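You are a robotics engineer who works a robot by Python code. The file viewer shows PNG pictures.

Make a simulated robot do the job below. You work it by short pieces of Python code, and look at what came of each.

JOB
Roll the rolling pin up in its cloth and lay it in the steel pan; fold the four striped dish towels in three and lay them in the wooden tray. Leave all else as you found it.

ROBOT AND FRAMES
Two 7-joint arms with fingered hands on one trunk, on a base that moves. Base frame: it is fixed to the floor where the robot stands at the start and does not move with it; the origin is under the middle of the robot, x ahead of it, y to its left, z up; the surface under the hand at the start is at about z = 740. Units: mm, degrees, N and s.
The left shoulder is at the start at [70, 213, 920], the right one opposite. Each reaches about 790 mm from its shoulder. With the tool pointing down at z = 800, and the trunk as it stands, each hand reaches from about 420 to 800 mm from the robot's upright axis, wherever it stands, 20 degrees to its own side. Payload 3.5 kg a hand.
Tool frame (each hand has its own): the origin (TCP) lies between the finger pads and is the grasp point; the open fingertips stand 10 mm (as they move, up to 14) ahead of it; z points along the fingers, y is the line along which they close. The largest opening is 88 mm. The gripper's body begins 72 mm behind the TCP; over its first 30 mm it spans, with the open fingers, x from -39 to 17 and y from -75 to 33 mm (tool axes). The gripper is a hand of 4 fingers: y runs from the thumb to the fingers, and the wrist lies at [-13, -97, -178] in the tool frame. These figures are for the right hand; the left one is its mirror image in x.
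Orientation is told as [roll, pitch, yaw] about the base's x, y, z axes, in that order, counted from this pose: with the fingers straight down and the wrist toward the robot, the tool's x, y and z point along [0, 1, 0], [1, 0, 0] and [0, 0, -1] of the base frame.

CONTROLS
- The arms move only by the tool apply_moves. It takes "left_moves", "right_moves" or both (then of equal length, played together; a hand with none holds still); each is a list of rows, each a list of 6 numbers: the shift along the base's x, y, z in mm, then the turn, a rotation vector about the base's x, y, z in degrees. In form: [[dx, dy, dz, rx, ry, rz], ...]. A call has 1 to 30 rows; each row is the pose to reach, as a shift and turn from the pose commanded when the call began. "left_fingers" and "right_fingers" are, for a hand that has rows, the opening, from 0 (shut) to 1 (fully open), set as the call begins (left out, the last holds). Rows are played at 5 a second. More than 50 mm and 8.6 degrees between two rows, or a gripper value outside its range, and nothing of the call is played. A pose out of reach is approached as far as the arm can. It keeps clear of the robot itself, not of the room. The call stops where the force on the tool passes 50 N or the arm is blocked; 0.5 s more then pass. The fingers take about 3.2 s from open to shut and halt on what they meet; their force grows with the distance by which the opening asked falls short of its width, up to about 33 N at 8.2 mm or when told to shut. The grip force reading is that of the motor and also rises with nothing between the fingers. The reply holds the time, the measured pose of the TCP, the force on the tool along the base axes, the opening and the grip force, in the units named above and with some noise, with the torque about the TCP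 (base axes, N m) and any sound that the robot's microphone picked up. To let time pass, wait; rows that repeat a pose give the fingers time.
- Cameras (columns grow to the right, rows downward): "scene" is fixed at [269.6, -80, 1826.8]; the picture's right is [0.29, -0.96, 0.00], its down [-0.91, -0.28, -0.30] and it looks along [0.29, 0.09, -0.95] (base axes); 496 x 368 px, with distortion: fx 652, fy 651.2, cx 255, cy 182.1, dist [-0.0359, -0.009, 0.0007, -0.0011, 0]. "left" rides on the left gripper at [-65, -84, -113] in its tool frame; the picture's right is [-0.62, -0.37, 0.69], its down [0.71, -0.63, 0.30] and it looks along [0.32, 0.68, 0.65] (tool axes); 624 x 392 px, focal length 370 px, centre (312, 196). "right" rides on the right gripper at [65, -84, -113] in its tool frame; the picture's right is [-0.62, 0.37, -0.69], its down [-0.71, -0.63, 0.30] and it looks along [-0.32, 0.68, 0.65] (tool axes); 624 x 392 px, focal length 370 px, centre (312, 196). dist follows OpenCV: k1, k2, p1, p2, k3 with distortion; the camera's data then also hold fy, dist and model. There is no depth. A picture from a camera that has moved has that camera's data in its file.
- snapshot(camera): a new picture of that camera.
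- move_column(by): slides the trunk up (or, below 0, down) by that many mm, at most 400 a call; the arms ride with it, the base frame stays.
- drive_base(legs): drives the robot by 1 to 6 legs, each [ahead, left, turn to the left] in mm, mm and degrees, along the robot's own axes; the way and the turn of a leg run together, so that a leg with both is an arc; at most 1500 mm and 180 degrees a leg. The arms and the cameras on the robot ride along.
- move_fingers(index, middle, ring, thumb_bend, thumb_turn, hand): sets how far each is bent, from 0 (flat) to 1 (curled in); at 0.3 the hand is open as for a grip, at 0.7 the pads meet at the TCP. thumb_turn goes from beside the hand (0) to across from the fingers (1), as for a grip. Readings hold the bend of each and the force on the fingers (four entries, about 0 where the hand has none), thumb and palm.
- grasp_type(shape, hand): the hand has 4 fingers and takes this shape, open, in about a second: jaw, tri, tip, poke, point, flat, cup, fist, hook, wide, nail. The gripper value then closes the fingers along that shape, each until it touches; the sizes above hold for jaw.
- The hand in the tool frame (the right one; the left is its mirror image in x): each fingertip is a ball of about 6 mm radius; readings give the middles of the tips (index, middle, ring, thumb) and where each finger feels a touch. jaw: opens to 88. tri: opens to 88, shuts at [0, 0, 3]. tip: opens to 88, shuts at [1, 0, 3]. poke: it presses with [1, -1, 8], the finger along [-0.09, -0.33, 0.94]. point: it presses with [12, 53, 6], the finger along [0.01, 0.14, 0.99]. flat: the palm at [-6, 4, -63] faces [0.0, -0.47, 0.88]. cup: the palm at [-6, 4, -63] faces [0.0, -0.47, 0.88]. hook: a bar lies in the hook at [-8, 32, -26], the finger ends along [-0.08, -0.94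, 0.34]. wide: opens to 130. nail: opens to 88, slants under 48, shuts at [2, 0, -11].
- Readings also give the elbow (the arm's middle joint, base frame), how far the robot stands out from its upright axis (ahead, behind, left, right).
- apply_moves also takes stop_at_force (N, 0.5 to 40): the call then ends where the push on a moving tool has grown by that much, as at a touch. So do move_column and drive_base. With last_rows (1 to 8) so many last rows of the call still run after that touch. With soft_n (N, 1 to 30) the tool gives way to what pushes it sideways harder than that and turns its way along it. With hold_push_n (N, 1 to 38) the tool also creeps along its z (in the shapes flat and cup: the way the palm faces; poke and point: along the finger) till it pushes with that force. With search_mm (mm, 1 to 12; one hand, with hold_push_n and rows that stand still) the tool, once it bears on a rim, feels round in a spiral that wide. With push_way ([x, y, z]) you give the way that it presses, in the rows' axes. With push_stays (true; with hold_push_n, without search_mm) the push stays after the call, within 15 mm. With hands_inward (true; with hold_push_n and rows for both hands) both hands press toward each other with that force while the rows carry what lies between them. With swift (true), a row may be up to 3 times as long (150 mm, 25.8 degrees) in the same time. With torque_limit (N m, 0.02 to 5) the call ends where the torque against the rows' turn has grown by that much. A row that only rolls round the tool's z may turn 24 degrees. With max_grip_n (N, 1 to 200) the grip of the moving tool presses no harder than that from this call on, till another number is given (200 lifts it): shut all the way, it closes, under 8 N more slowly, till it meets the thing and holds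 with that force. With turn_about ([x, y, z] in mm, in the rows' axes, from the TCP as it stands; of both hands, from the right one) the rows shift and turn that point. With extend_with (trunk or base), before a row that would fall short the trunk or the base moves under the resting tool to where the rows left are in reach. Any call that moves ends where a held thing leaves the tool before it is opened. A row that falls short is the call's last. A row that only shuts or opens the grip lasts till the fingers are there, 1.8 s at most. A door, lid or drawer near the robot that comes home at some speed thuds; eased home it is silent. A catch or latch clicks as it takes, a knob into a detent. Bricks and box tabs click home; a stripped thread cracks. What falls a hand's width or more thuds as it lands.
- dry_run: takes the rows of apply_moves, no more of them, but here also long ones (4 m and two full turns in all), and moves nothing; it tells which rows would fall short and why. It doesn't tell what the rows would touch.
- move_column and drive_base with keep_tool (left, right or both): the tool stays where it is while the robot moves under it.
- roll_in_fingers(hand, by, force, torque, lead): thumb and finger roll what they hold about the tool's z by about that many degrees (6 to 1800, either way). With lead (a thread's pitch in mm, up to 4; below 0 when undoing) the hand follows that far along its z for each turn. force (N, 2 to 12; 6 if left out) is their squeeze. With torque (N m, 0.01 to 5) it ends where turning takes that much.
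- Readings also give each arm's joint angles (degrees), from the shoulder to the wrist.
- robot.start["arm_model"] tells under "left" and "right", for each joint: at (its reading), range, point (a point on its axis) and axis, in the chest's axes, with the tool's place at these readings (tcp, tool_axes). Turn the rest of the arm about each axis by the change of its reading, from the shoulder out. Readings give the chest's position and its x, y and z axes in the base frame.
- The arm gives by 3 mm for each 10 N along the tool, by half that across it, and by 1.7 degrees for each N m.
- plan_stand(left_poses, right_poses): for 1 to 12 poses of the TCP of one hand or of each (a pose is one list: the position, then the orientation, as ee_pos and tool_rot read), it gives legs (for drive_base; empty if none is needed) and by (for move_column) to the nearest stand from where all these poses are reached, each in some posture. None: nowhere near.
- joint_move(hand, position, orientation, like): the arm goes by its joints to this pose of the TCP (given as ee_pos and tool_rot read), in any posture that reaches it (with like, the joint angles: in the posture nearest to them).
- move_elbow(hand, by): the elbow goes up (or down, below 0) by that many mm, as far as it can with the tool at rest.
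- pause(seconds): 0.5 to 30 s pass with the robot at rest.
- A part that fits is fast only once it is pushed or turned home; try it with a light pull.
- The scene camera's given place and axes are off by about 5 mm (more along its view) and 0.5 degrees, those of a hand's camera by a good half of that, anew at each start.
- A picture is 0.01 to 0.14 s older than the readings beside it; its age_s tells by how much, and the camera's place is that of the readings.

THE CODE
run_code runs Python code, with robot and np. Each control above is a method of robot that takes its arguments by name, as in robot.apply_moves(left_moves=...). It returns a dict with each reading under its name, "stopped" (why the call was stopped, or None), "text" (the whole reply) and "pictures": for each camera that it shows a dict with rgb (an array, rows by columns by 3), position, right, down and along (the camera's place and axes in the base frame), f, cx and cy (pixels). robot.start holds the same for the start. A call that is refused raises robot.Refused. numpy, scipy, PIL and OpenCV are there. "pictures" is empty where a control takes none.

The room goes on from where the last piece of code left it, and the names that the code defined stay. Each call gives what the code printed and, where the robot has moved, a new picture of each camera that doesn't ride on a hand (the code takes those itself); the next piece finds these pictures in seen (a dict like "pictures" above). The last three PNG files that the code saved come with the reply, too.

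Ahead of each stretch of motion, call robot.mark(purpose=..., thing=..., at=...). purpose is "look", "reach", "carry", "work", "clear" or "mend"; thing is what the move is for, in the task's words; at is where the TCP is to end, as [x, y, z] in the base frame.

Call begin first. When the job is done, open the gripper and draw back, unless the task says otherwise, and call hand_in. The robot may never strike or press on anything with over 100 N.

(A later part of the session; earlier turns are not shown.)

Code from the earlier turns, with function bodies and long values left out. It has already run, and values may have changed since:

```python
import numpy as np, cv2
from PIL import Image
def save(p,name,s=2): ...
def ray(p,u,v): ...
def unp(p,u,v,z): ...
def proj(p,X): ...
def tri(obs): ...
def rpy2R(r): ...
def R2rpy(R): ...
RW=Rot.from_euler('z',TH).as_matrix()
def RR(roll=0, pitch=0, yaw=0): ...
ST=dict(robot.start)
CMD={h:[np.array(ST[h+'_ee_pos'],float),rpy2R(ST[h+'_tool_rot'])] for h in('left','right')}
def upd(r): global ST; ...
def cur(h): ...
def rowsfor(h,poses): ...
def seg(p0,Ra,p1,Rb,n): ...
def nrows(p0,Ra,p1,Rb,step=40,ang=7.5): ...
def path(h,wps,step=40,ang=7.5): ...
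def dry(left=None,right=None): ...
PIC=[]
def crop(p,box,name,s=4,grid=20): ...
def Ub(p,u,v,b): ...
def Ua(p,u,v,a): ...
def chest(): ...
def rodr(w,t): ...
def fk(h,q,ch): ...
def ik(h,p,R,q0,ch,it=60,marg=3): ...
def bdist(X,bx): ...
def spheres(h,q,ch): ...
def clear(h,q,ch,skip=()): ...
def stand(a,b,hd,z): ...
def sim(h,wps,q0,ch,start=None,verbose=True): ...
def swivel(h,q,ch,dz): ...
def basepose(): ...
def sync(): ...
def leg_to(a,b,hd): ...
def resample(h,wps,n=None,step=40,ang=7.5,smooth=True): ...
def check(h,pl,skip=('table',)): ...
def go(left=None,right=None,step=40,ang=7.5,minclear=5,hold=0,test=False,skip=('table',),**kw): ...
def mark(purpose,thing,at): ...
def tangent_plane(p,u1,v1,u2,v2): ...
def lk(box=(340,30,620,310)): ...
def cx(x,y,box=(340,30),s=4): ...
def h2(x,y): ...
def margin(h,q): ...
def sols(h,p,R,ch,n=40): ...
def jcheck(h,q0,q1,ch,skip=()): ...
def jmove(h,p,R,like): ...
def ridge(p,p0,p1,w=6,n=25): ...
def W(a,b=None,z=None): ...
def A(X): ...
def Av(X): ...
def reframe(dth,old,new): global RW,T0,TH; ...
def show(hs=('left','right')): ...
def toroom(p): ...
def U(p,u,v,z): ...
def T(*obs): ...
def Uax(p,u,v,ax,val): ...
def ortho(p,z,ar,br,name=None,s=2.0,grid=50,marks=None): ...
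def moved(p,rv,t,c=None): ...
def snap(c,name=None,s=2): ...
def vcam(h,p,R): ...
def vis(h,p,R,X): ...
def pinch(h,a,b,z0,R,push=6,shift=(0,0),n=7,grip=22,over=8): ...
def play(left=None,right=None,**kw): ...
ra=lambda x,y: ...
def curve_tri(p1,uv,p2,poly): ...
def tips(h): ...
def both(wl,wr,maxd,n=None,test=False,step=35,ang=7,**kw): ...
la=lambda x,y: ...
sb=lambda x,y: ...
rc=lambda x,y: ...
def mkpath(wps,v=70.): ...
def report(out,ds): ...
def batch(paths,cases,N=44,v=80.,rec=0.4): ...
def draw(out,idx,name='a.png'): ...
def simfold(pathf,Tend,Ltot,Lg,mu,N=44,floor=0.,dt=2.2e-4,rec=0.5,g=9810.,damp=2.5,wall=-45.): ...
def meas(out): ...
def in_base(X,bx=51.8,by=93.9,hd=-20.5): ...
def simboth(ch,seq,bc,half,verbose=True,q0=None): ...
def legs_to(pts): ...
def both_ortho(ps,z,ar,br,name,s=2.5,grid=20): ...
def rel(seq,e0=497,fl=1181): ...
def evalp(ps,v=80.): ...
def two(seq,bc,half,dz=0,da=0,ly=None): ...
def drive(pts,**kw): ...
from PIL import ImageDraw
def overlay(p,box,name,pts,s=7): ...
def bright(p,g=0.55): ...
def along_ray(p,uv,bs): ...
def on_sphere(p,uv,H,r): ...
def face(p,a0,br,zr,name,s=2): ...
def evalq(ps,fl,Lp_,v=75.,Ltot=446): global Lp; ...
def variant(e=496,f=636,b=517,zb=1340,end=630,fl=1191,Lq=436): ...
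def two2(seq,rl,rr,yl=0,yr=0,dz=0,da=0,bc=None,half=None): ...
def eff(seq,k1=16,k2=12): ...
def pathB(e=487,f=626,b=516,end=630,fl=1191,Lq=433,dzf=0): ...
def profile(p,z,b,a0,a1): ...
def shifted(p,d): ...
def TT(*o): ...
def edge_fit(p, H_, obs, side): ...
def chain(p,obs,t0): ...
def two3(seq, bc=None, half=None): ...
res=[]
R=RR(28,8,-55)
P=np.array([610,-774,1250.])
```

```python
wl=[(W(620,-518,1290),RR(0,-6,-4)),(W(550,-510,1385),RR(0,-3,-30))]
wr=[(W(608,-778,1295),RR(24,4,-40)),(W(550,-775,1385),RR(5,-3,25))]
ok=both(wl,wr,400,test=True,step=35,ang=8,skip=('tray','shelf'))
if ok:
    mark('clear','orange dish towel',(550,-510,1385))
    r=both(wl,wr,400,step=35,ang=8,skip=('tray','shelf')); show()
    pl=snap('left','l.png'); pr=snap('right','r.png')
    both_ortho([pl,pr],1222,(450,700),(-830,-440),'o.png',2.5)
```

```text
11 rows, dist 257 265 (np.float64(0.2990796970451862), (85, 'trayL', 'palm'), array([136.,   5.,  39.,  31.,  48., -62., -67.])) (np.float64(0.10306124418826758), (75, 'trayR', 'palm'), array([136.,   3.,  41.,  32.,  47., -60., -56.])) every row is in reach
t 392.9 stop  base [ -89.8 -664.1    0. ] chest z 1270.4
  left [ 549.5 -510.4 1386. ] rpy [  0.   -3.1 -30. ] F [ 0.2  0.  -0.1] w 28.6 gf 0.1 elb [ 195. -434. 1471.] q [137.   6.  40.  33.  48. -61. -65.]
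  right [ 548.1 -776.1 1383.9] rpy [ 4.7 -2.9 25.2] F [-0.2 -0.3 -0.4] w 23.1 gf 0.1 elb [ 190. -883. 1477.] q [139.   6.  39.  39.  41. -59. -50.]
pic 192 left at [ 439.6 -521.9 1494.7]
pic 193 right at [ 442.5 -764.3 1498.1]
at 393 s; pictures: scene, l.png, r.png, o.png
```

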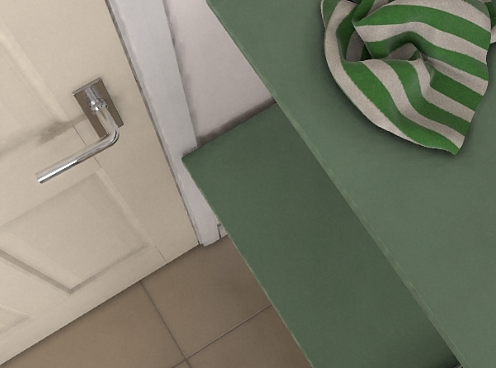

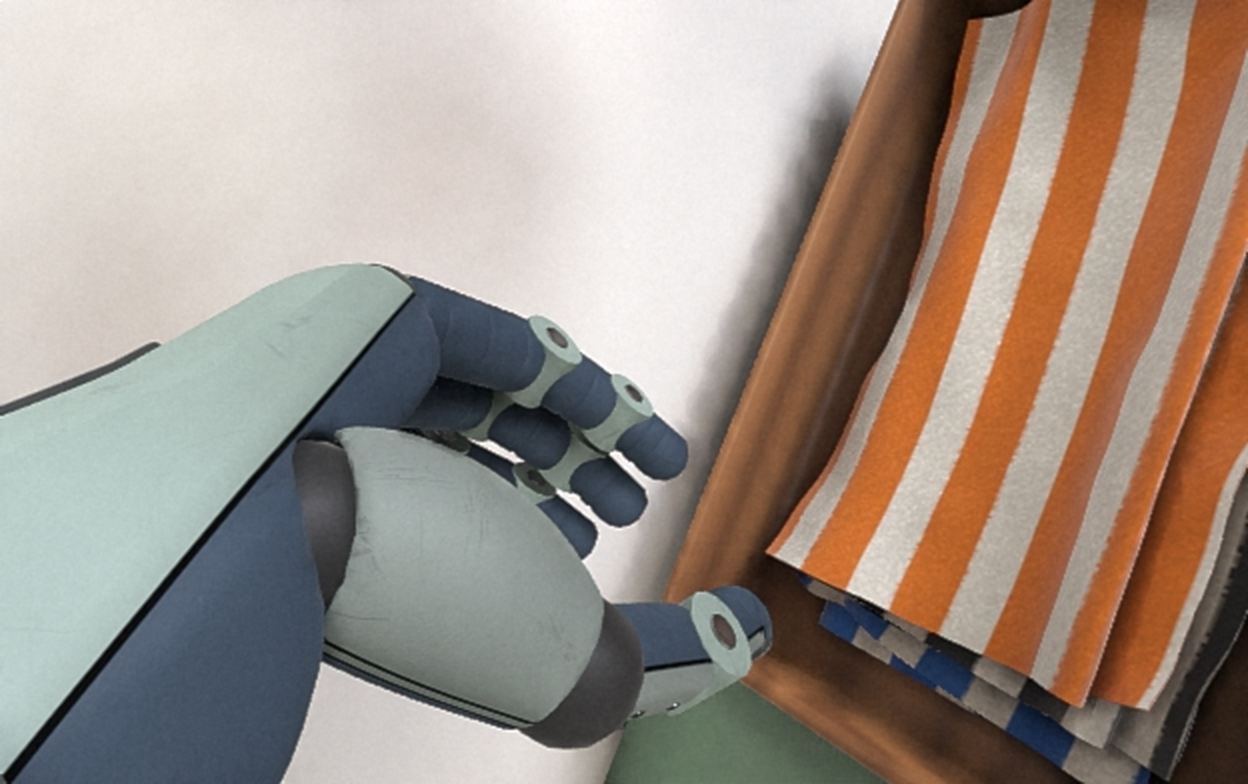

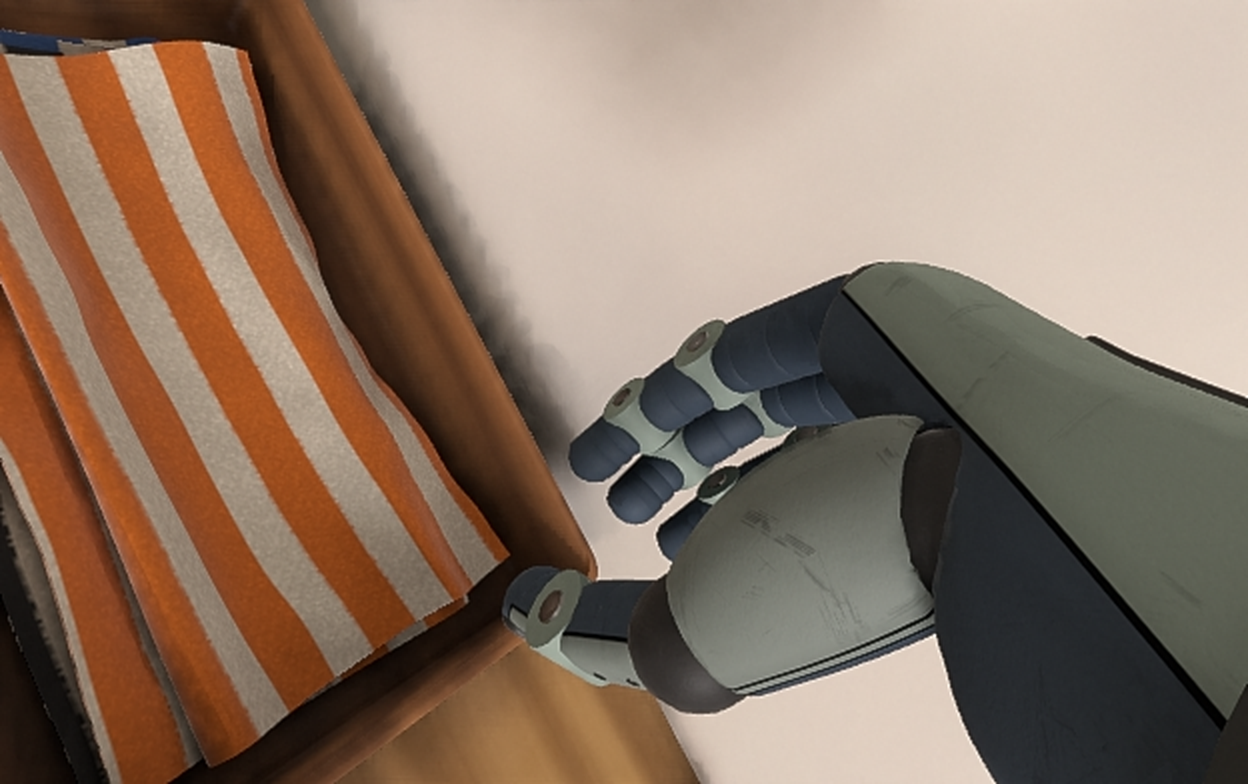

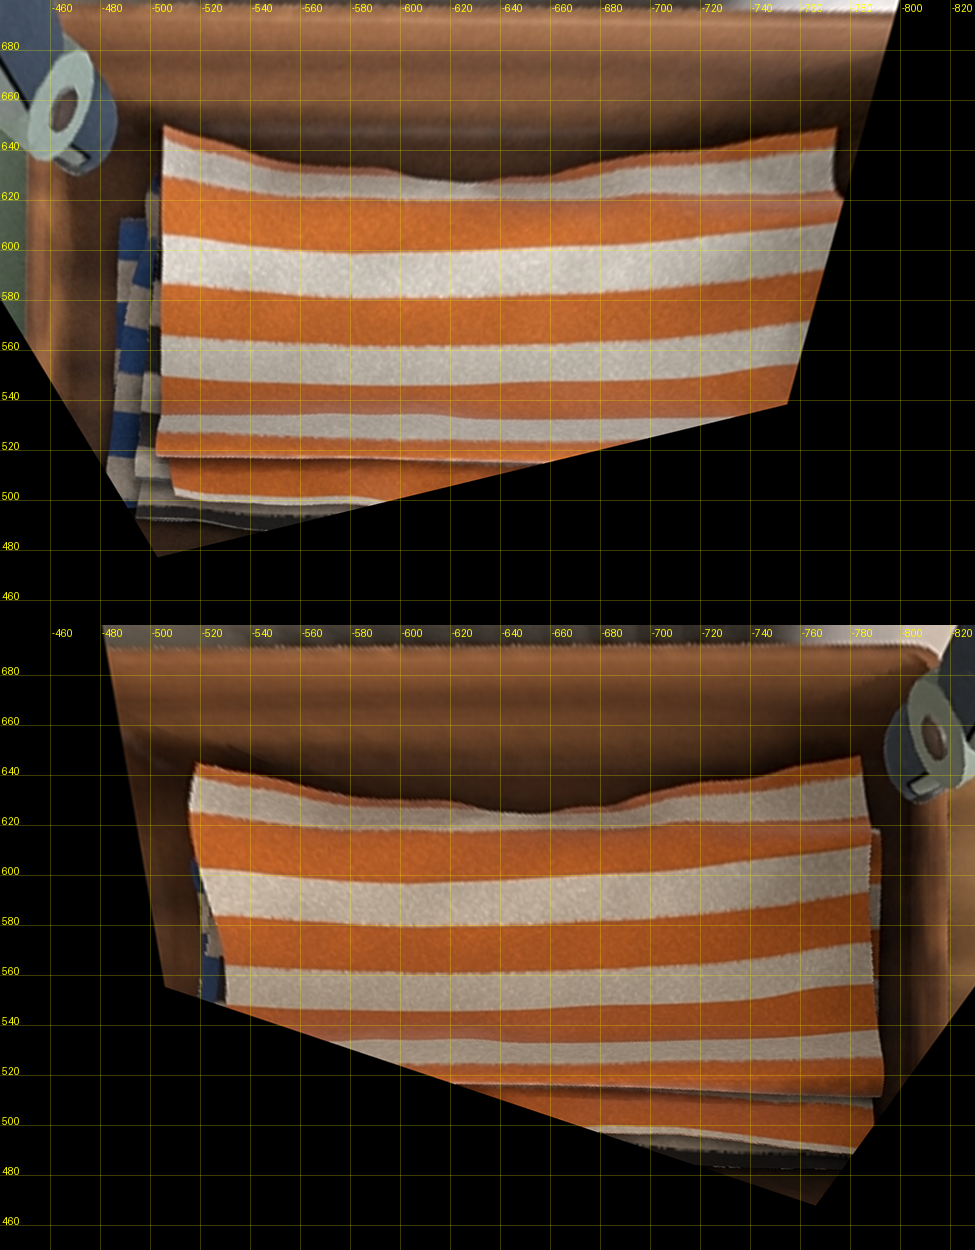

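```python
ps=snap('scene',False)
crop(ps,(300,0,496,180),'sc.png',6)
ortho(ps,1185,(440,720),(180,520),'so.png',3,20)
crop(PIC[175],(240,340,340,392),'g175.png',10)
print([(p['id'],p['cam'],np.round(p['position']).tolist()) for p in PIC if p.get('cam')!='scene' and 'id' in p and np.isfinite(proj(p,[[600,330,1190]])).all() and 0<proj(p,[[600,330,1190]])[0,0]<624 and 0<proj(p,[[600,330,1190]])[0,1]<392])
```

```text
pic 194 scene at [ 251.1  147.3 1826.8]
[(52, 'right', [303.0, -245.0, 1342.0]), (54, 'right', [286.0, 65.0, 1352.0]), (57, 'right', [286.0, 66.0, 1352.0]), (58, 'right', [297.0, 111.0, 1326.0]), (59, 'right', [297.0, 111.0, 1326.0]), (66, 'left', [282.0, 197.0, 1584.0]), (67, 'right', [279.0, -56.0, 1586.0]), (117, 'right', [318.0, -629.0, 1736.0]), (121, 'left', [361.0, -302.0, 1389.0]), (122, 'left', [361.0, -302.0, 1389.0]), (123, 'left', [361.0, -302.0, 1389.0]), (124, 'left', [361.0, -302.0, 1389.0]), (125, 'left', [397.0, -333.0, 1369.0]), (129, 'right', [290.0, -490.0, 1604.0]), (131, 'right', [279.0, -494.0, 1630.0]), (156, 'right', [410.0, -250.0, 1244.0]), (158, 'right', [436.0, -221.0, 1210.0]), (160, 'right', [412.0, -206.0, 1310.0]), (164, 'right', [381.0, -139.0, 1590.0]), (169, 'right', [286.0, -350.0, 1629.0]), (171, 'right', [286.0, -350.0, 1629.0]), (173, 'right', [286.0, -350.0, 1629.0])]
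at 393 s; pictures: sc.png, so.png, g175.png
```

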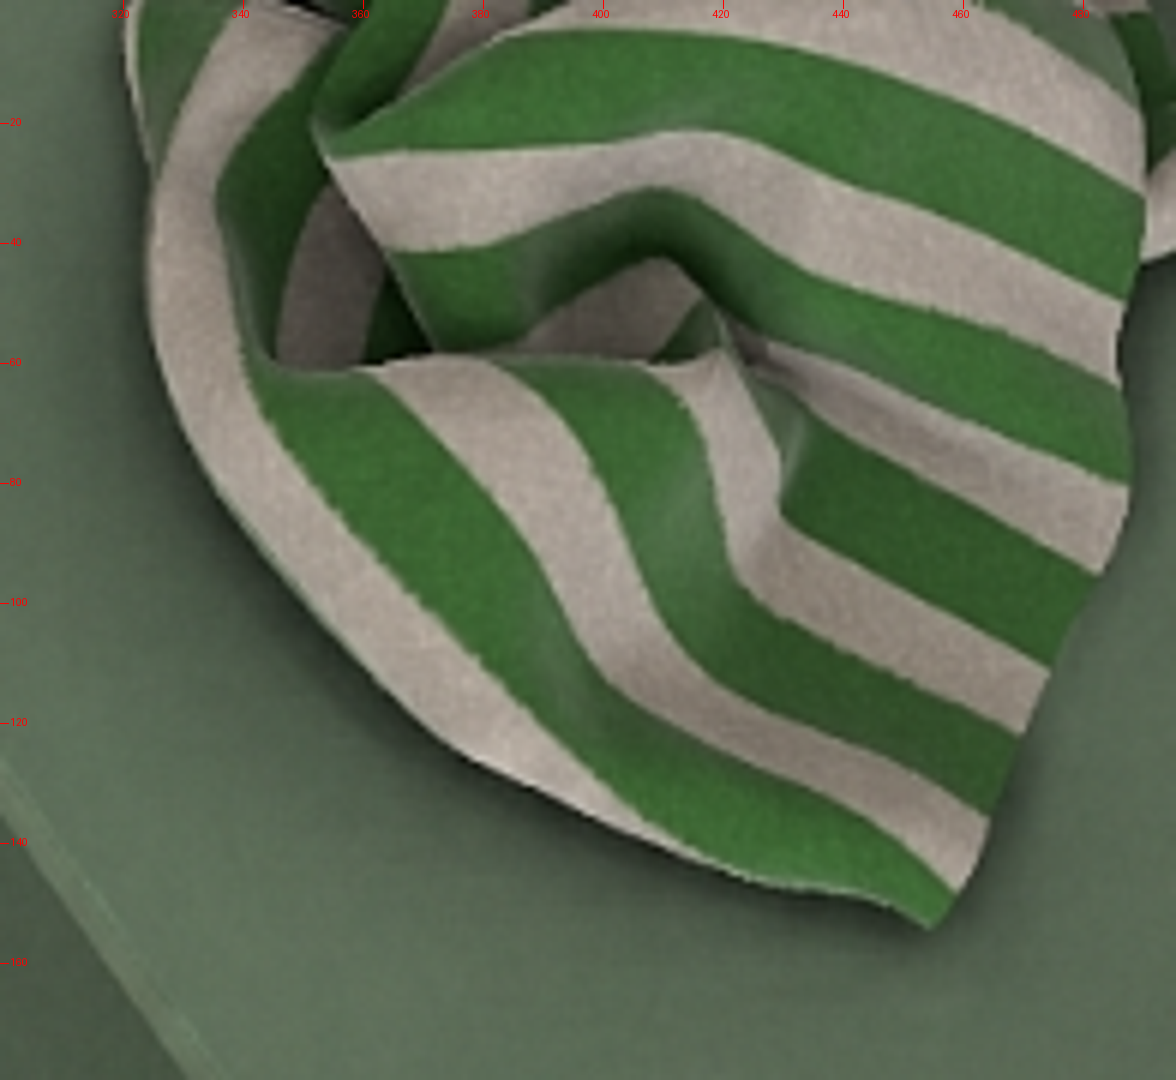

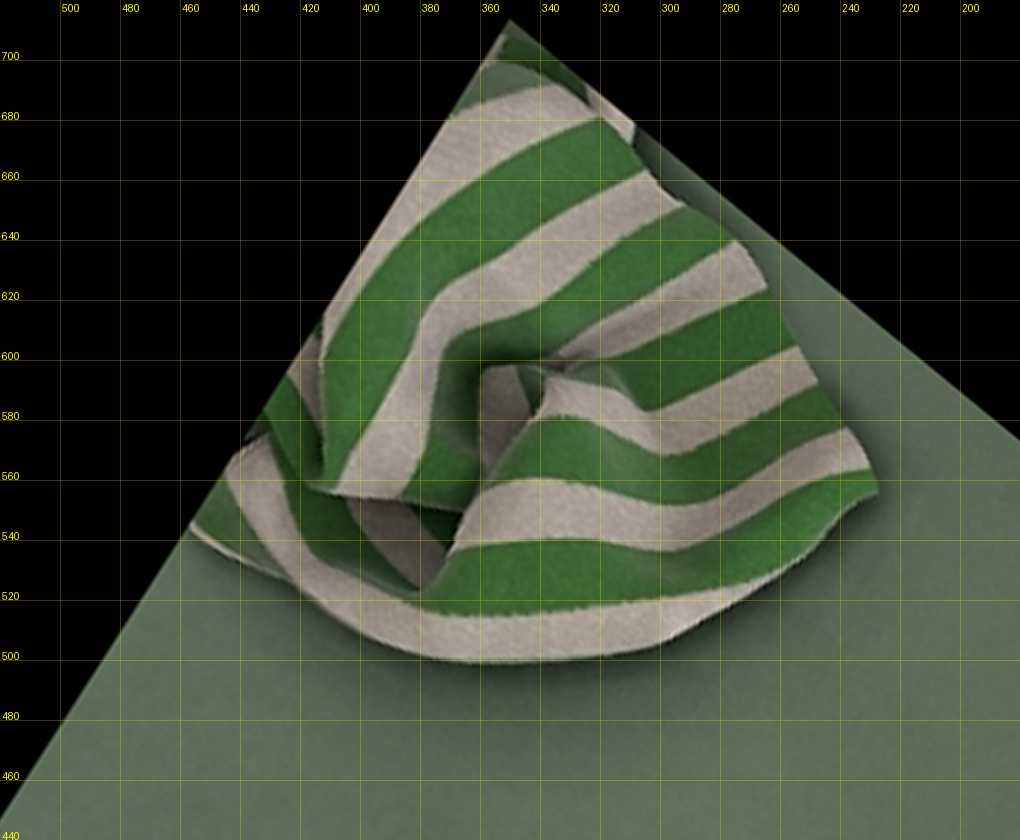

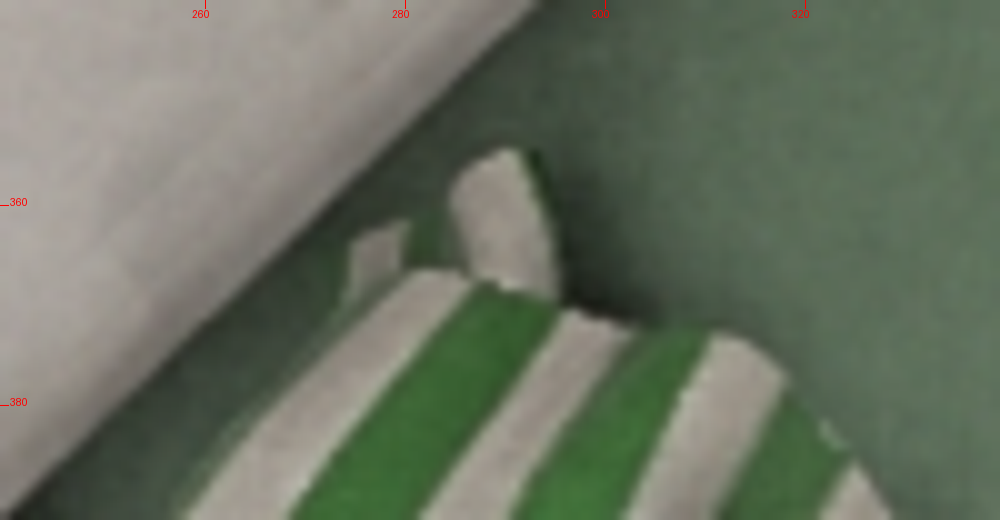

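```python
ids=[52,54,58,66,67,117,121,125,129,156,158,160,164,171]
tiles=[]
for i in ids:
    p=PIC[i]; u,v=proj(p,[[590,330,1190]])[0]; dist=np.linalg.norm(p['position']-np.array([590,330,1190])); r_=370*190/dist
    im=Image.fromarray(p['rgb']).crop((int(u-r_),int(v-r_),int(u+r_),int(v+r_))).resize((330,330),Image.BICUBIC); ImageDraw.Draw(im).text((4,4),str(i),fill=(255,0,0)); tiles.append(im)
I=Image.new('RGB',(330*4,330*4))
for k,t in enumerate(tiles): I.paste(t,((k%4)*330,(k//4)*330))
I.save('tiles.png')
```

```text
at 393 s; pictures: tiles.png
```

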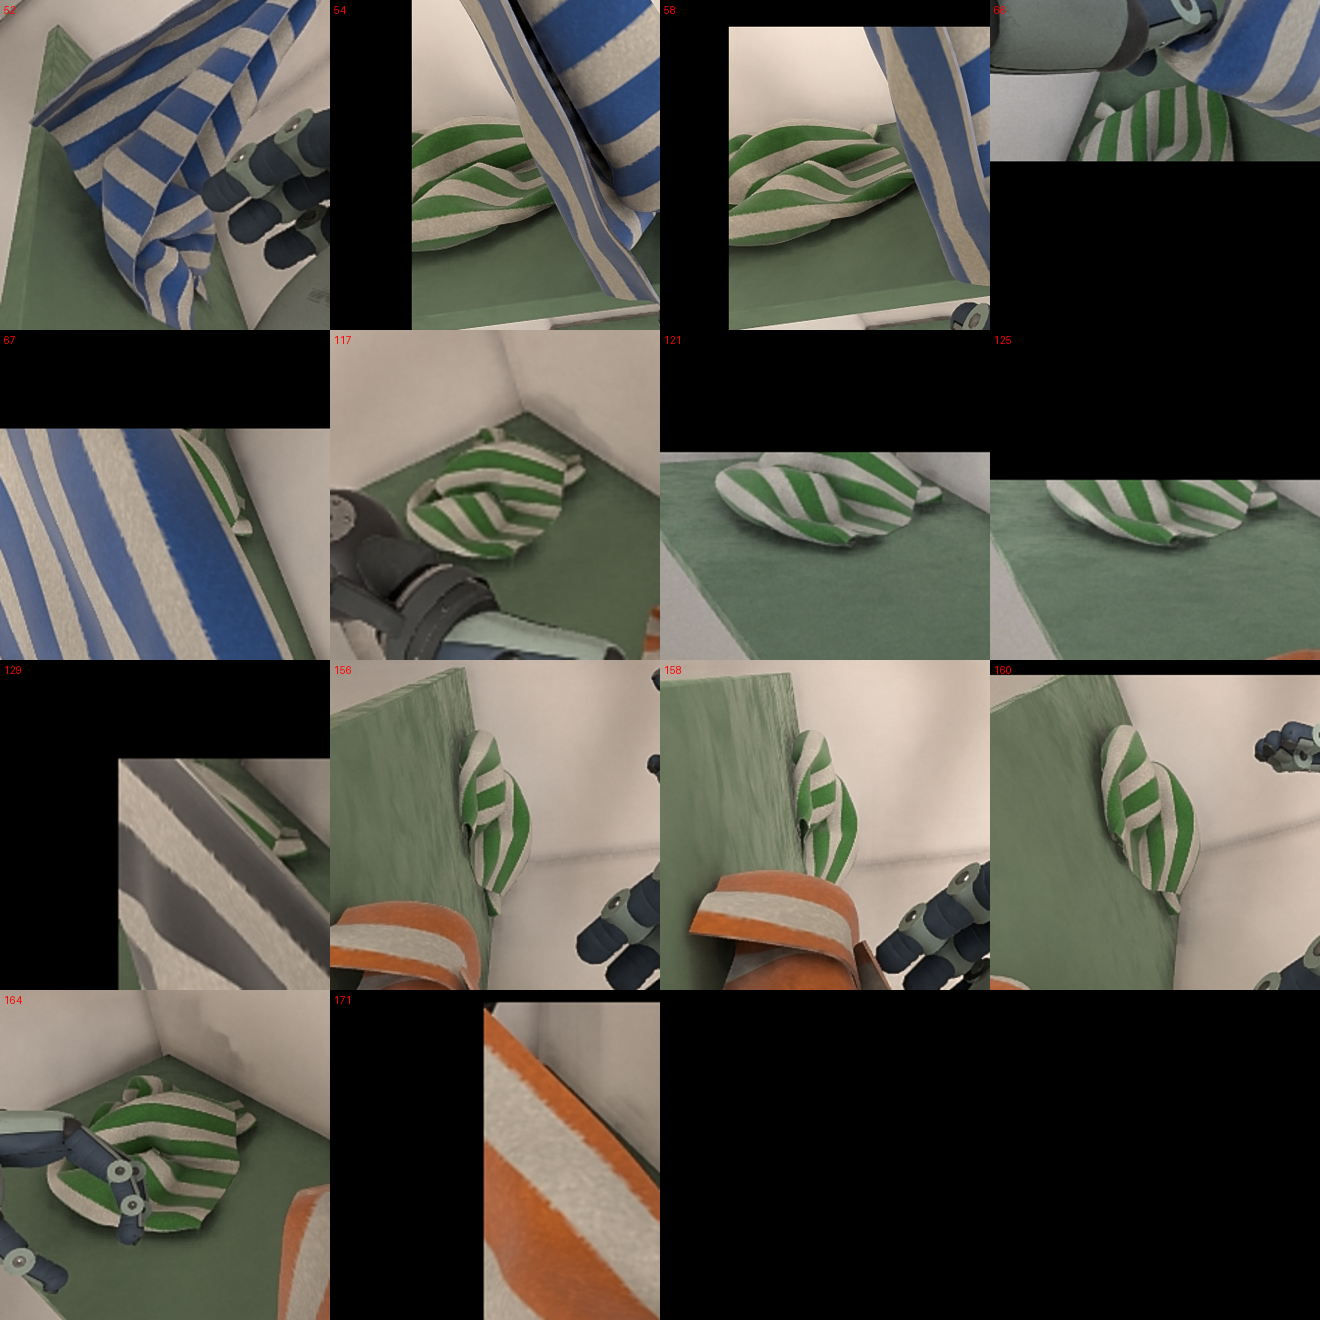

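```python
print({k:v for k,v in ST.items() if 'stand' in k or 'out' in k or 'reach' in k})
print(ST['text'][-1500:])
for i,n in ((164,'a.png'),(121,'b.png'),(160,'c.png')):
    p=PIC[i]; u,v=proj(p,[[600,310,1190]])[0]; dist=np.linalg.norm(p['position']-np.array([590,330,1190])); r_=370*170/dist
    crop(p,(int(max(0,u-r_)),int(max(0,v-r_)),int(min(624,u+r_)),int(min(392,v+r_))),n,5)
```

```text
{'stands out': [700.0, 260.0, 300.0, 300.0], "left joints allow a turn about the tool's z of": [20.0, -80.0], "right joints allow a turn about the tool's z of": [60.0, -30.0]}
clock: 392.9
left_ee_pos: [89.0, -755.1, 1386.0]
left_tool_rot: [0.0, -3.1, -69.3]
left_contact_force: [0.2, -0.1, -0.1]
left_moment: [0.0, 0.03, -0.01]
left_grip_width: 28.6
left_gripper_force: 0.1
left_shape: jaw
left_bend: [0.58, 0.58, 0.58, 0.57, 1.0]
left_finger forces: [0.0, 0.0, 0.0, 0.0, 0.0, 0.0]
left_fingertips: [[-5.2, 18.8, 3.0], [8.9, 19.1, 3.2], [23.4, 20.9, 0.0], [-0.2, -20.2, 1.6]]
left_joint angles: [136.8, 6.1, 39.5, 33.3, 47.5, -61.0, -65.4]
left_elbow: [-137.0, -472.0, 1471.1]
right_ee_pos: [-80.4, -959.8, 1383.9]
right_tool_rot: [4.7, -2.9, -14.1]
right_contact_force: [-0.4, -0.1, -0.4]
right_moment: [0.01, -0.06, 0.0]
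right_grip_width: 23.1
right_gripper_force: 0.1
right_shape: jaw
right_bend: [0.6, 0.6, 0.6, 0.59, 1.0]
right_finger forces: [0.0, 0.0, 0.0, 0.1, 0.0, 0.0]
right_fingertips: [[5.4, 16.9, 2.4], [-9.3, 16.9, 3.1], [-22.0, 17.1, 0.5], [0.2, -18.4, 2.2]]
right_joint angles: [138.6, 5.5, 39.1, 39.2, 40.8, -58.6, -49.8]
right_elbow: [-425.0, -816.0, 1476.6]
left joints allow a turn about the tool's z of: [20.0, -80.0]
right joints allow a turn about the tool's z of: [60.0, -30.0]
trunk travel left (down, up): [-834.0, 6.0]
robot x, y, heading: [-503.1, -469.1, -39.3]
stands out: [700.0, 260.0, 300.0, 300.0]
chest position: [-498.8, -468.1, 1270.4]
chest axes: [[0.7752, -0.6317, -0.0036], [0.6317, 0.7752, -0.0001], [0.0028, -0.0022, 1.0]]
at 393 s; pictures: a.png, b.png, c.png
```

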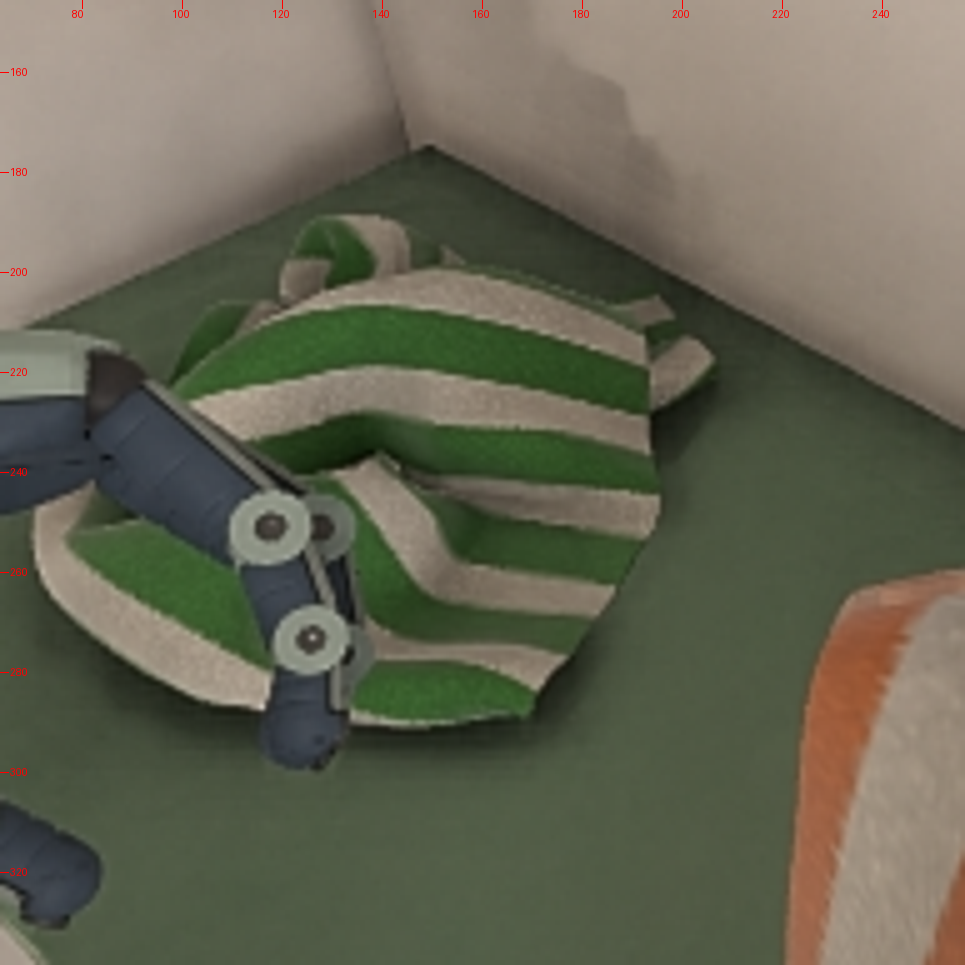

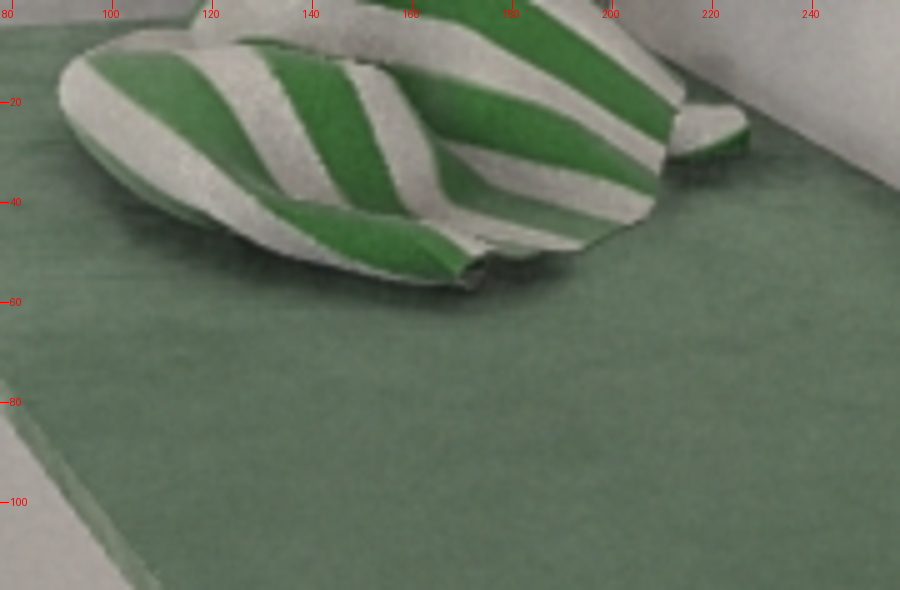

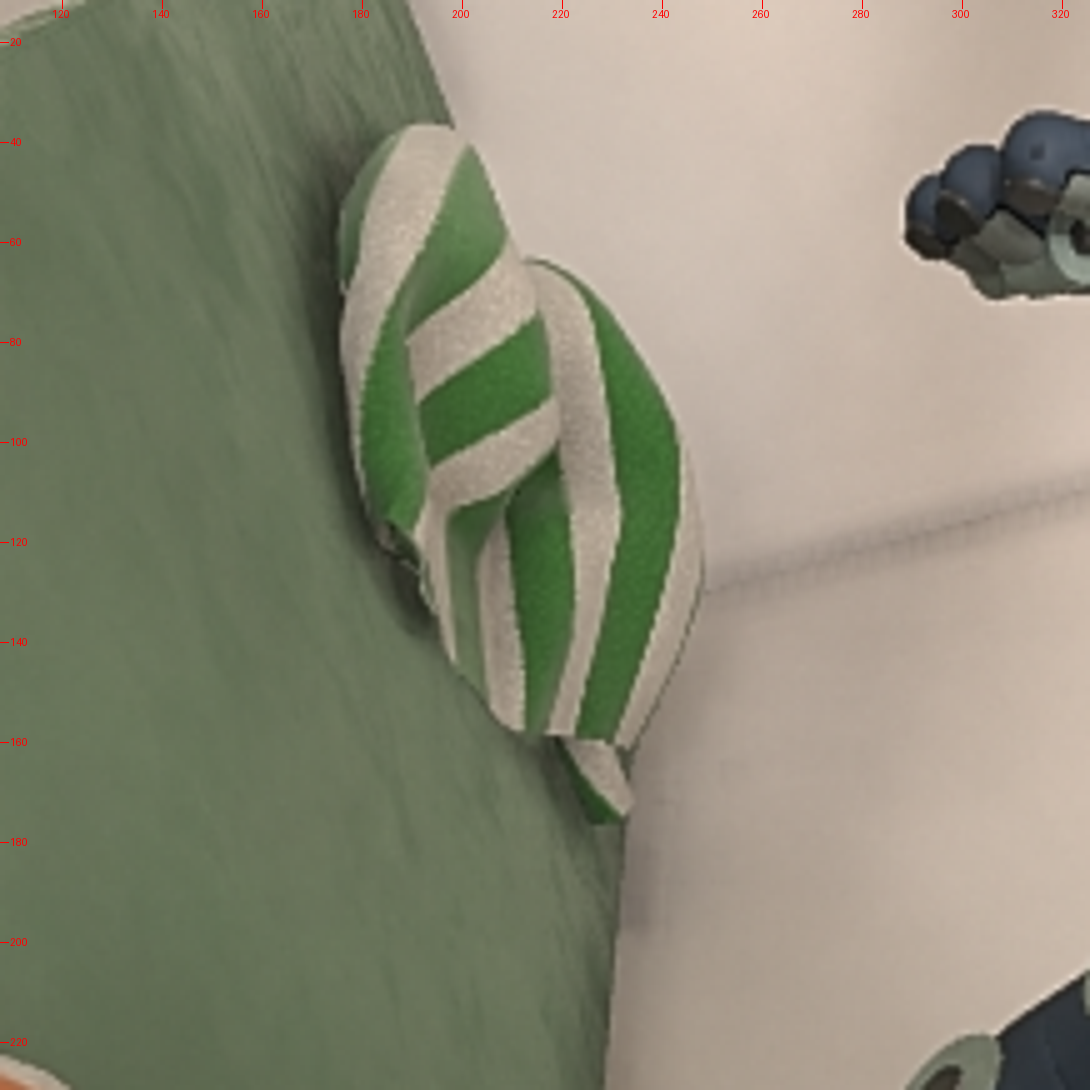

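```python
print(TT((PIC[164],206.5,217.5),(PIC[121],227.5,25),(PIC[175],291.5,354),(PIC[160],234,173.5)))
print(TT((PIC[164],207,220),(PIC[121],227.5,28.5),(PIC[175],294,355),(PIC[160],229,176.5)))
print(TT((PIC[164],170,288),(PIC[121],172,56),(PIC[194],454.5,154)))
print(TT((PIC[164],195,205),(PIC[175],280,361.5)))
for i in (164,121,175,160,117,129,67,66): print(i,proj(PIC[i],[[685,300,1190]]))
tiles=[]
for i in (164,121,175,160,117,129,67,66,58):
    p=PIC[i]; u,v=proj(p,[[680,310,1190]])[0]; dist=np.linalg.norm(p['position']-np.array([680,310,1190])); r_=370*60/dist
    im=Image.fromarray(p['rgb']).crop((int(u-r_),int(v-r_),int(u+r_),int(v+r_))).resize((380,380),Image.LANCZOS); ImageDraw.Draw(im).text((4,4),str(i),fill=(255,0,0)); tiles.append(im)
I=Image.new('RGB',(380*3,380*3))
for k,t in enumerate(tiles): I.paste(t,((k%3)*380,(k//3)*380))
I.save('tiles.png')
```

```text
([696.6, 308.5, 1186.4], np.float64(4.3))
([699.6, 312.2, 1177.5], np.float64(3.8))
([561.1, 228.5, 1179.1], np.float64(4.7))
([651.5, 275.8, 1248.6], np.float64(1.4))
164 [[207.2 219.7]]
121 [[219.6  25.6]]
175 [[294.7 360. ]]
160 [[236.9 173.8]]
117 [[287.  131.5]]
129 [[80.4 36.9]]
67 [[240.   70.1]]
66 [[278.  340.8]]
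at 393 s; pictures: tiles.png
```

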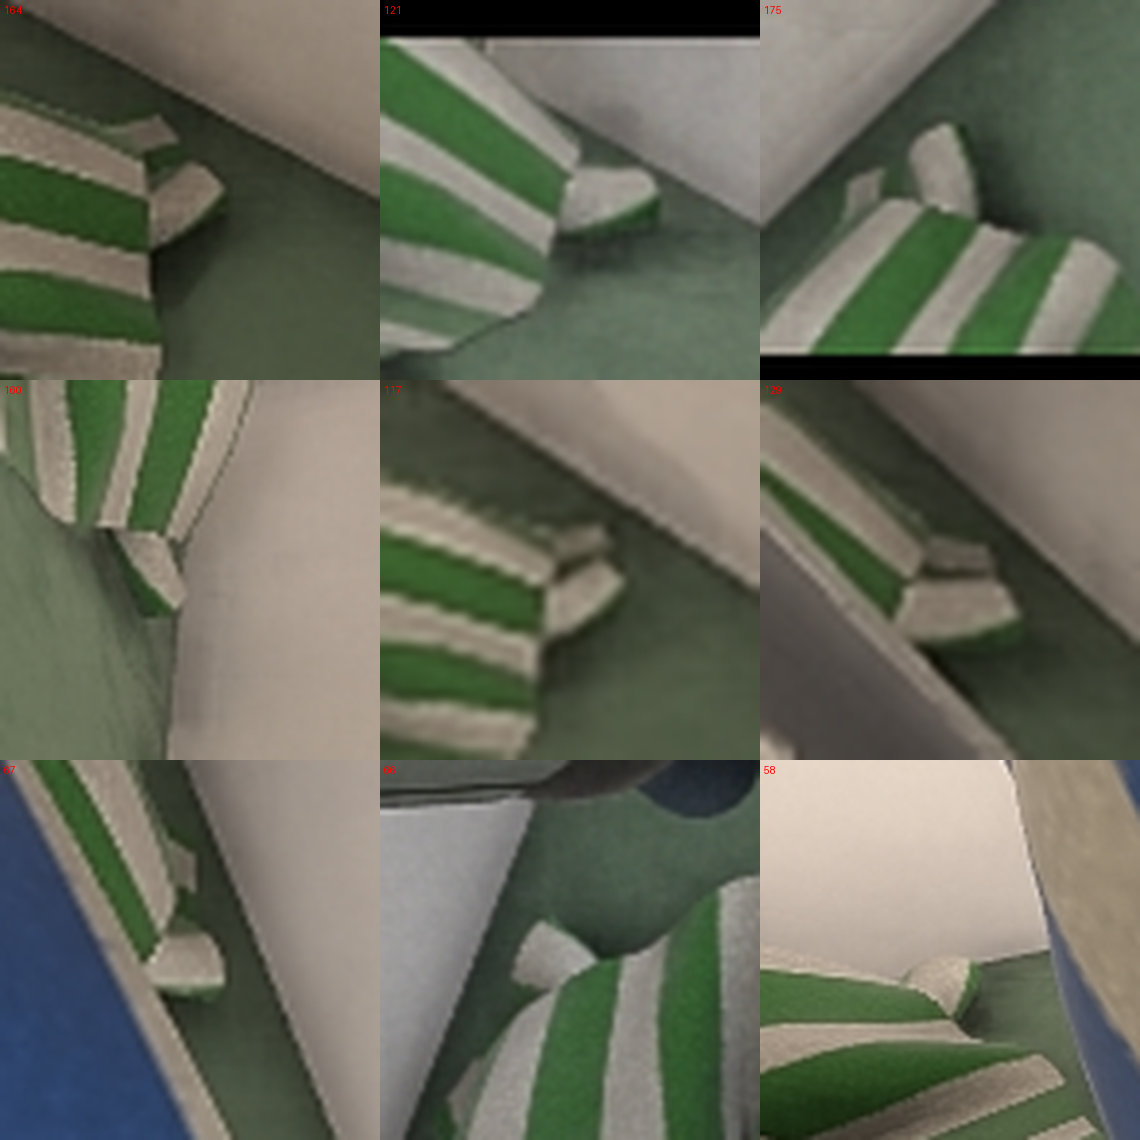

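```python
G=np.array([[a,b,z] for a in range(500,701,40) for b in range(230,501,45) for z in (1180,1220)],float)
for h in ('left','right'):
    p,R=cur(h); 
    for st in ((-91,69),(-40,130),(-40,170)):
        P=A(p)+np.array([st[0]+89.8,st[1]+664.1,0]); print(h,st,np.round(P),vis(h,W(P),R,G).mean().round(2))
for P in ((500,400,1400),(480,420,1400),(470,400,1430),(500,380,1430)):
    for ro,pi,y in ((0,-3,-30),(0,-3,0),(0,0,15),(-15,0,0),(0,10,0),(15,0,0)):
        print(P,(ro,pi,y),vis('left',W(P),RR(ro,pi,y),G).mean().round(2),end=' | ')
    print()
for P in ((520,100,1385),(540,160,1385),(560,200,1350)):
    for ro,pi,y in ((5,-3,25),(5,-3,45),(20,0,30),(20,0,45),(30,0,10),(0,0,60)):
        print(P,(ro,pi,y),vis('right',W(P),RR(ro,pi,y),G).mean().round(2),end=' | ')
    print()
```

```text
left (-91, 69) [ 548.  223. 1386.] 0.24
left (-40, 130) [ 599.  284. 1386.] 0.31
left (-40, 170) [ 599.  324. 1386.] 0.38
right (-91, 69) [ 547.  -43. 1384.] 0.1
right (-40, 130) [ 598.   18. 1384.] 0.17
right (-40, 170) [ 598.   58. 1384.] 0.26
(500, 400, 1400) (0, -3, -30) 0.83 | (500, 400, 1400) (0, -3, 0) 0.88 | (500, 400, 1400) (0, 0, 15) 0.82 | (500, 400, 1400) (-15, 0, 0) 0.8 | (500, 400, 1400) (0, 10, 0) 0.89 | (500, 400, 1400) (15, 0, 0) 0.77 | 
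(480, 420, 1400) (0, -3, -30) 0.88 | (480, 420, 1400) (0, -3, 0) 0.93 | (480, 420, 1400) (0, 0, 15) 0.76 | (480, 420, 1400) (-15, 0, 0) 0.89 | (480, 420, 1400) (0, 10, 0) 0.87 | (480, 420, 1400) (15, 0, 0) 0.73 | 
(470, 400, 1430) (0, -3, -30) 0.86 | (470, 400, 1430) (0, -3, 0) 0.92 | (470, 400, 1430) (0, 0, 15) 0.86 | (470, 400, 1430) (-15, 0, 0) 0.88 | (470, 400, 1430) (0, 10, 0) 0.95 | (470, 400, 1430) (15, 0, 0) 0.8 | 
(500, 380, 1430) (0, -3, -30) 0.79 | (500, 380, 1430) (0, -3, 0) 0.88 | (500, 380, 1430) (0, 0, 15) 0.86 | (500, 380, 1430) (-15, 0, 0) 0.82 | (500, 380, 1430) (0, 10, 0) 0.94 | (500, 380, 1430) (15, 0, 0) 0.82 | 
(520, 100, 1385) (5, -3, 25) 0.56 | (520, 100, 1385) (5, -3, 45) 0.82 | (520, 100, 1385) (20, 0, 30) 0.94 | (520, 100, 1385) (20, 0, 45) 0.94 | (520, 100, 1385) (30, 0, 10) 0.8 | (520, 100, 1385) (0, 0, 60) 0.87 | 
(540, 160, 1385) (5, -3, 25) 0.65 | (540, 160, 1385) (5, -3, 45) 0.94 | (540, 160, 1385) (20, 0, 30) 0.99 | (540, 160, 1385) (20, 0, 45) 0.99 | (540, 160, 1385) (30, 0, 10) 0.86 | (540, 160, 1385) (0, 0, 60) 0.95 | 
(560, 200, 1350) (5, -3, 25) 0.65 | (560, 200, 1350) (5, -3, 45) 0.93 | (560, 200, 1350) (20, 0, 30) 0.94 | (560, 200, 1350) (20, 0, 45) 0.95 | (560, 200, 1350) (30, 0, 10) 0.8 | (560, 200, 1350) (0, 0, 60) 0.92 |
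at 393 s; pictures: none, as the robot has not moved
```

```python
mark('reach','green dish towel',(559,304,1386))
r=drive([(-115,-400,0),(-115,50,0),(-80,150,0)])
pl0=snap('left',False); pr0=snap('right',False)
print(go(left=[(W(500,400,1410),RR(0,4,-5))],right=[(W(540,130,1385),RR(20,0,30))],test=True,skip=()))
save(pl0,'l.png'); save(pr0,'r.png')
```

```text
t 398.9 stop  base [-74.8 145.2   0. ] chest z 1270.4
  left [ 567.8  294.4 1385.3] rpy [ -0.2  -3.1 -30.3] F [0.2 0.  0. ] w 28.6 gf 0.1 elb [ 213.  369. 1471.] q [137.   6.  40.  33.  48. -61. -65.]
  right [ 564.6   28.5 1383.9] rpy [ 4.8 -2.8 24.9] F [-0.   0.4  0.8] w 23.1 gf 0.2 elb [ 206.  -80. 1478.] q [139.   6.  39.  39.  41. -59. -50.]
pic 195 left at [ 457.7  283.4 1494.1]
pic 196 right at [ 459.    40.8 1498.1]
check left 4 rows (np.float64(0.07979202652762497), (80, 'lwall', 'w6'), array([149.,  11.,  30.,  43.,  67., -58., -63.]))
check right 4 rows (np.float64(0.042941664291023744), (134, 'bwall', 'palm'), array([132.,  -2.,  46.,  28.,  37., -70., -38.]))
True
at 399 s; pictures: scene, l.png, r.png
```

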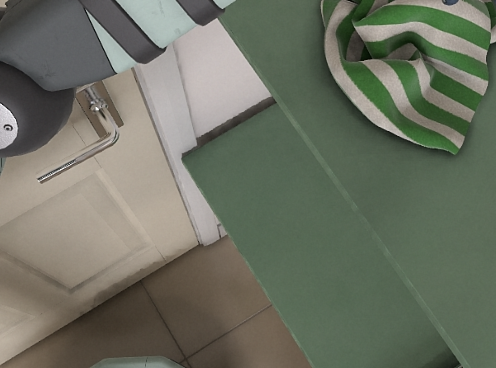

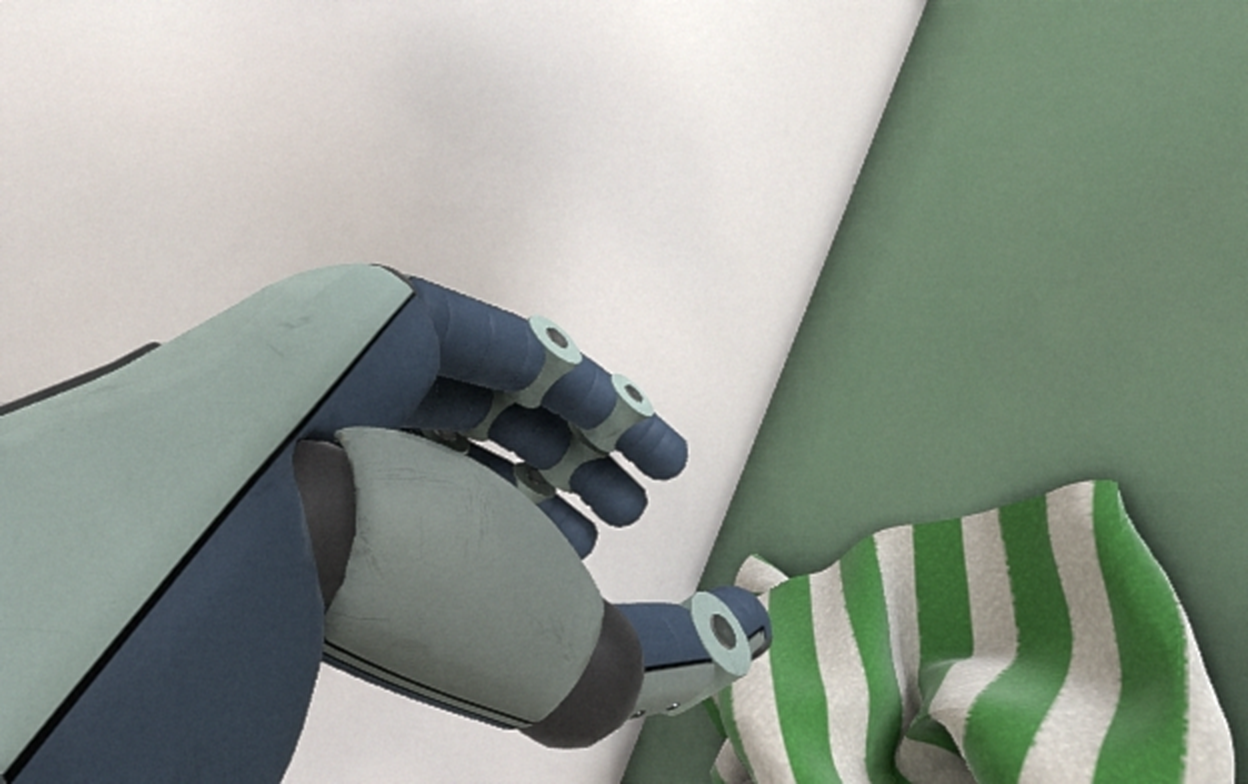

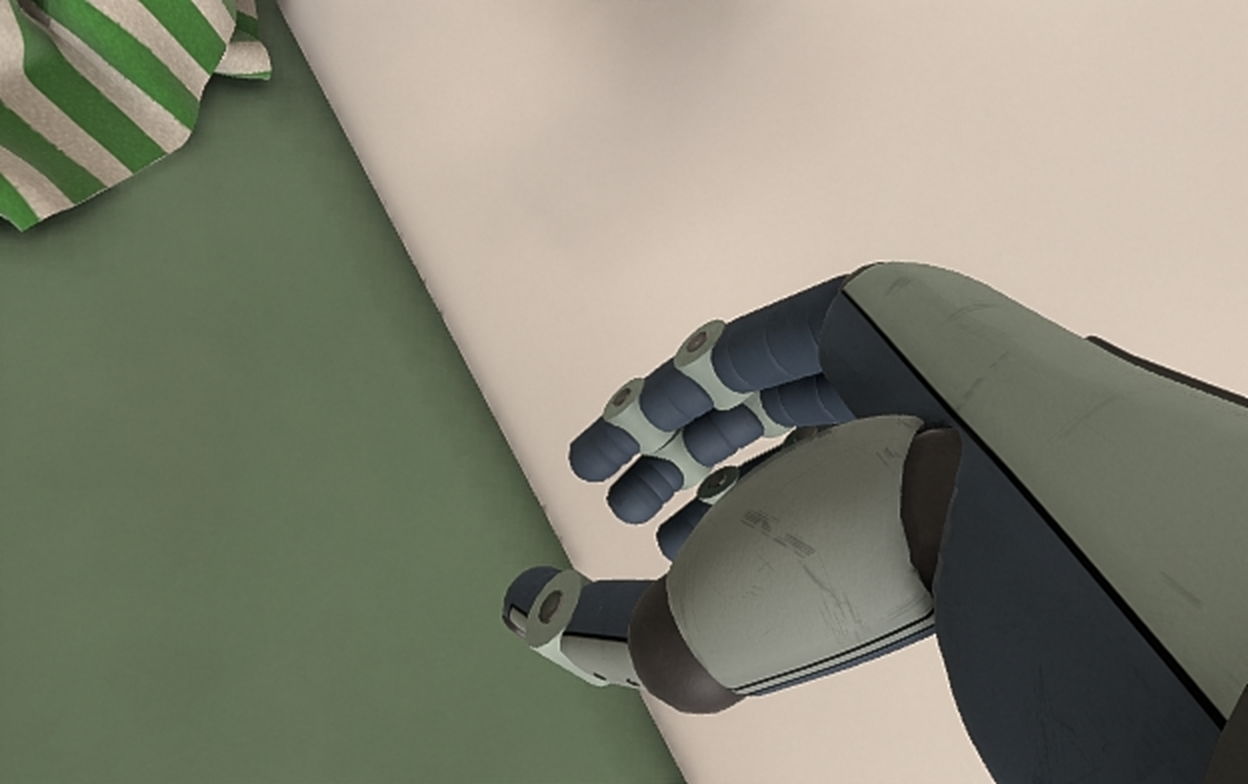

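```python
ps=snap('scene',False)
print(TT((pl0,557,241),(pr0,11,115)), TT((pl0,557,241),(ps,454.5,154)),TT((pr0,11,115),(ps,454.5,154)))
print('wall L',U(pl0,463,0,1174),U(pl0,311,391,1174),'wall R',U(pr0,138,0,1174),U(pr0,343,391,1174))
for P,rpy in (((505,405,1390),(0,3,-20)),((505,415,1380),(0,3,-15)),((520,420,1380),(0,3,-20))):
    print(P,vis('left',W(P),RR(*rpy),G).mean().round(2),vcam('left',W(P),RR(*rpy))['position']); go(left=[(W(P),RR(*rpy))],test=True,skip=())
```

```text
pic 197 scene at [ 251.1  147.3 1826.8]
([558.2, 223.7, 1183.5], np.float64(0.8)) ([554.4, 226.1, 1192.2], np.float64(2.1)) ([560.7, 228.8, 1174.9], np.float64(0.3))
wall L [ 734.8  -37.1 1174. ] [ 739.2  446.7 1174. ] wall R [ 732.5  366.2 1174. ] [ 733.2 -140.8 1174. ]
(505, 405, 1390) 0.89 [ 409.5  370.6 1507.2]
check left 4 rows (np.float64(0.03114302116689518), (53, 'lwall', 'w6'), array([148.,  18.,  35.,  48.,  61., -58., -72.]))
(505, 415, 1380) 0.93 [ 412.9  372.4 1497.2]
check left 4 rows (np.float64(0.03092002736265725), (46, 'lwall', 'upper'), array([148.,  20.,  38.,  51.,  64., -51., -70.]))
(520, 420, 1380) 0.93 [ 424.5  385.6 1497.2]
check left 4 rows (np.float64(0.03988875504250519), (38, 'lwall', 'w6'), array([145.,  17.,  31.,  44.,  57., -61., -73.]))
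at 399 s; pictures: scene
```

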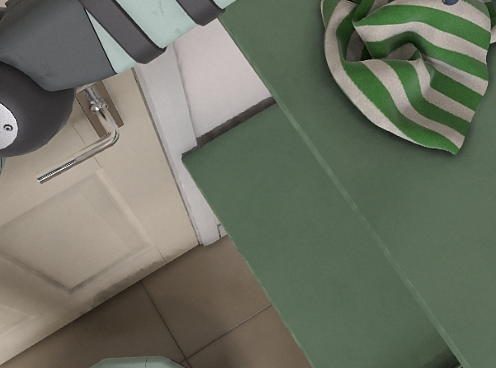

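```python
mark('look','green dish towel',(505,405,1380))
r=go(left=[(W(505,405,1380),RR(0,3,-18))],skip=()); show(['left'])
pl=snap('left','l.png'); ortho(pl,1195,(470,740),(200,540),'o.png',3,20)
```

```text
t 400.3 stop  base [-75.  144.8   0. ] chest z 1270.5
  left [ 504.1  402.2 1379. ] rpy [  0.2   2.9 -18. ] F [ 0.2  0.1 -0.3] w 28.6 gf 0.1 elb [ 161.  443. 1501.] q [149.  20.  38.  54.  61. -52. -69.]
pic 198 left at [ 410.3  363.6 1496.6]
at 400 s; pictures: scene, l.png, o.png
```

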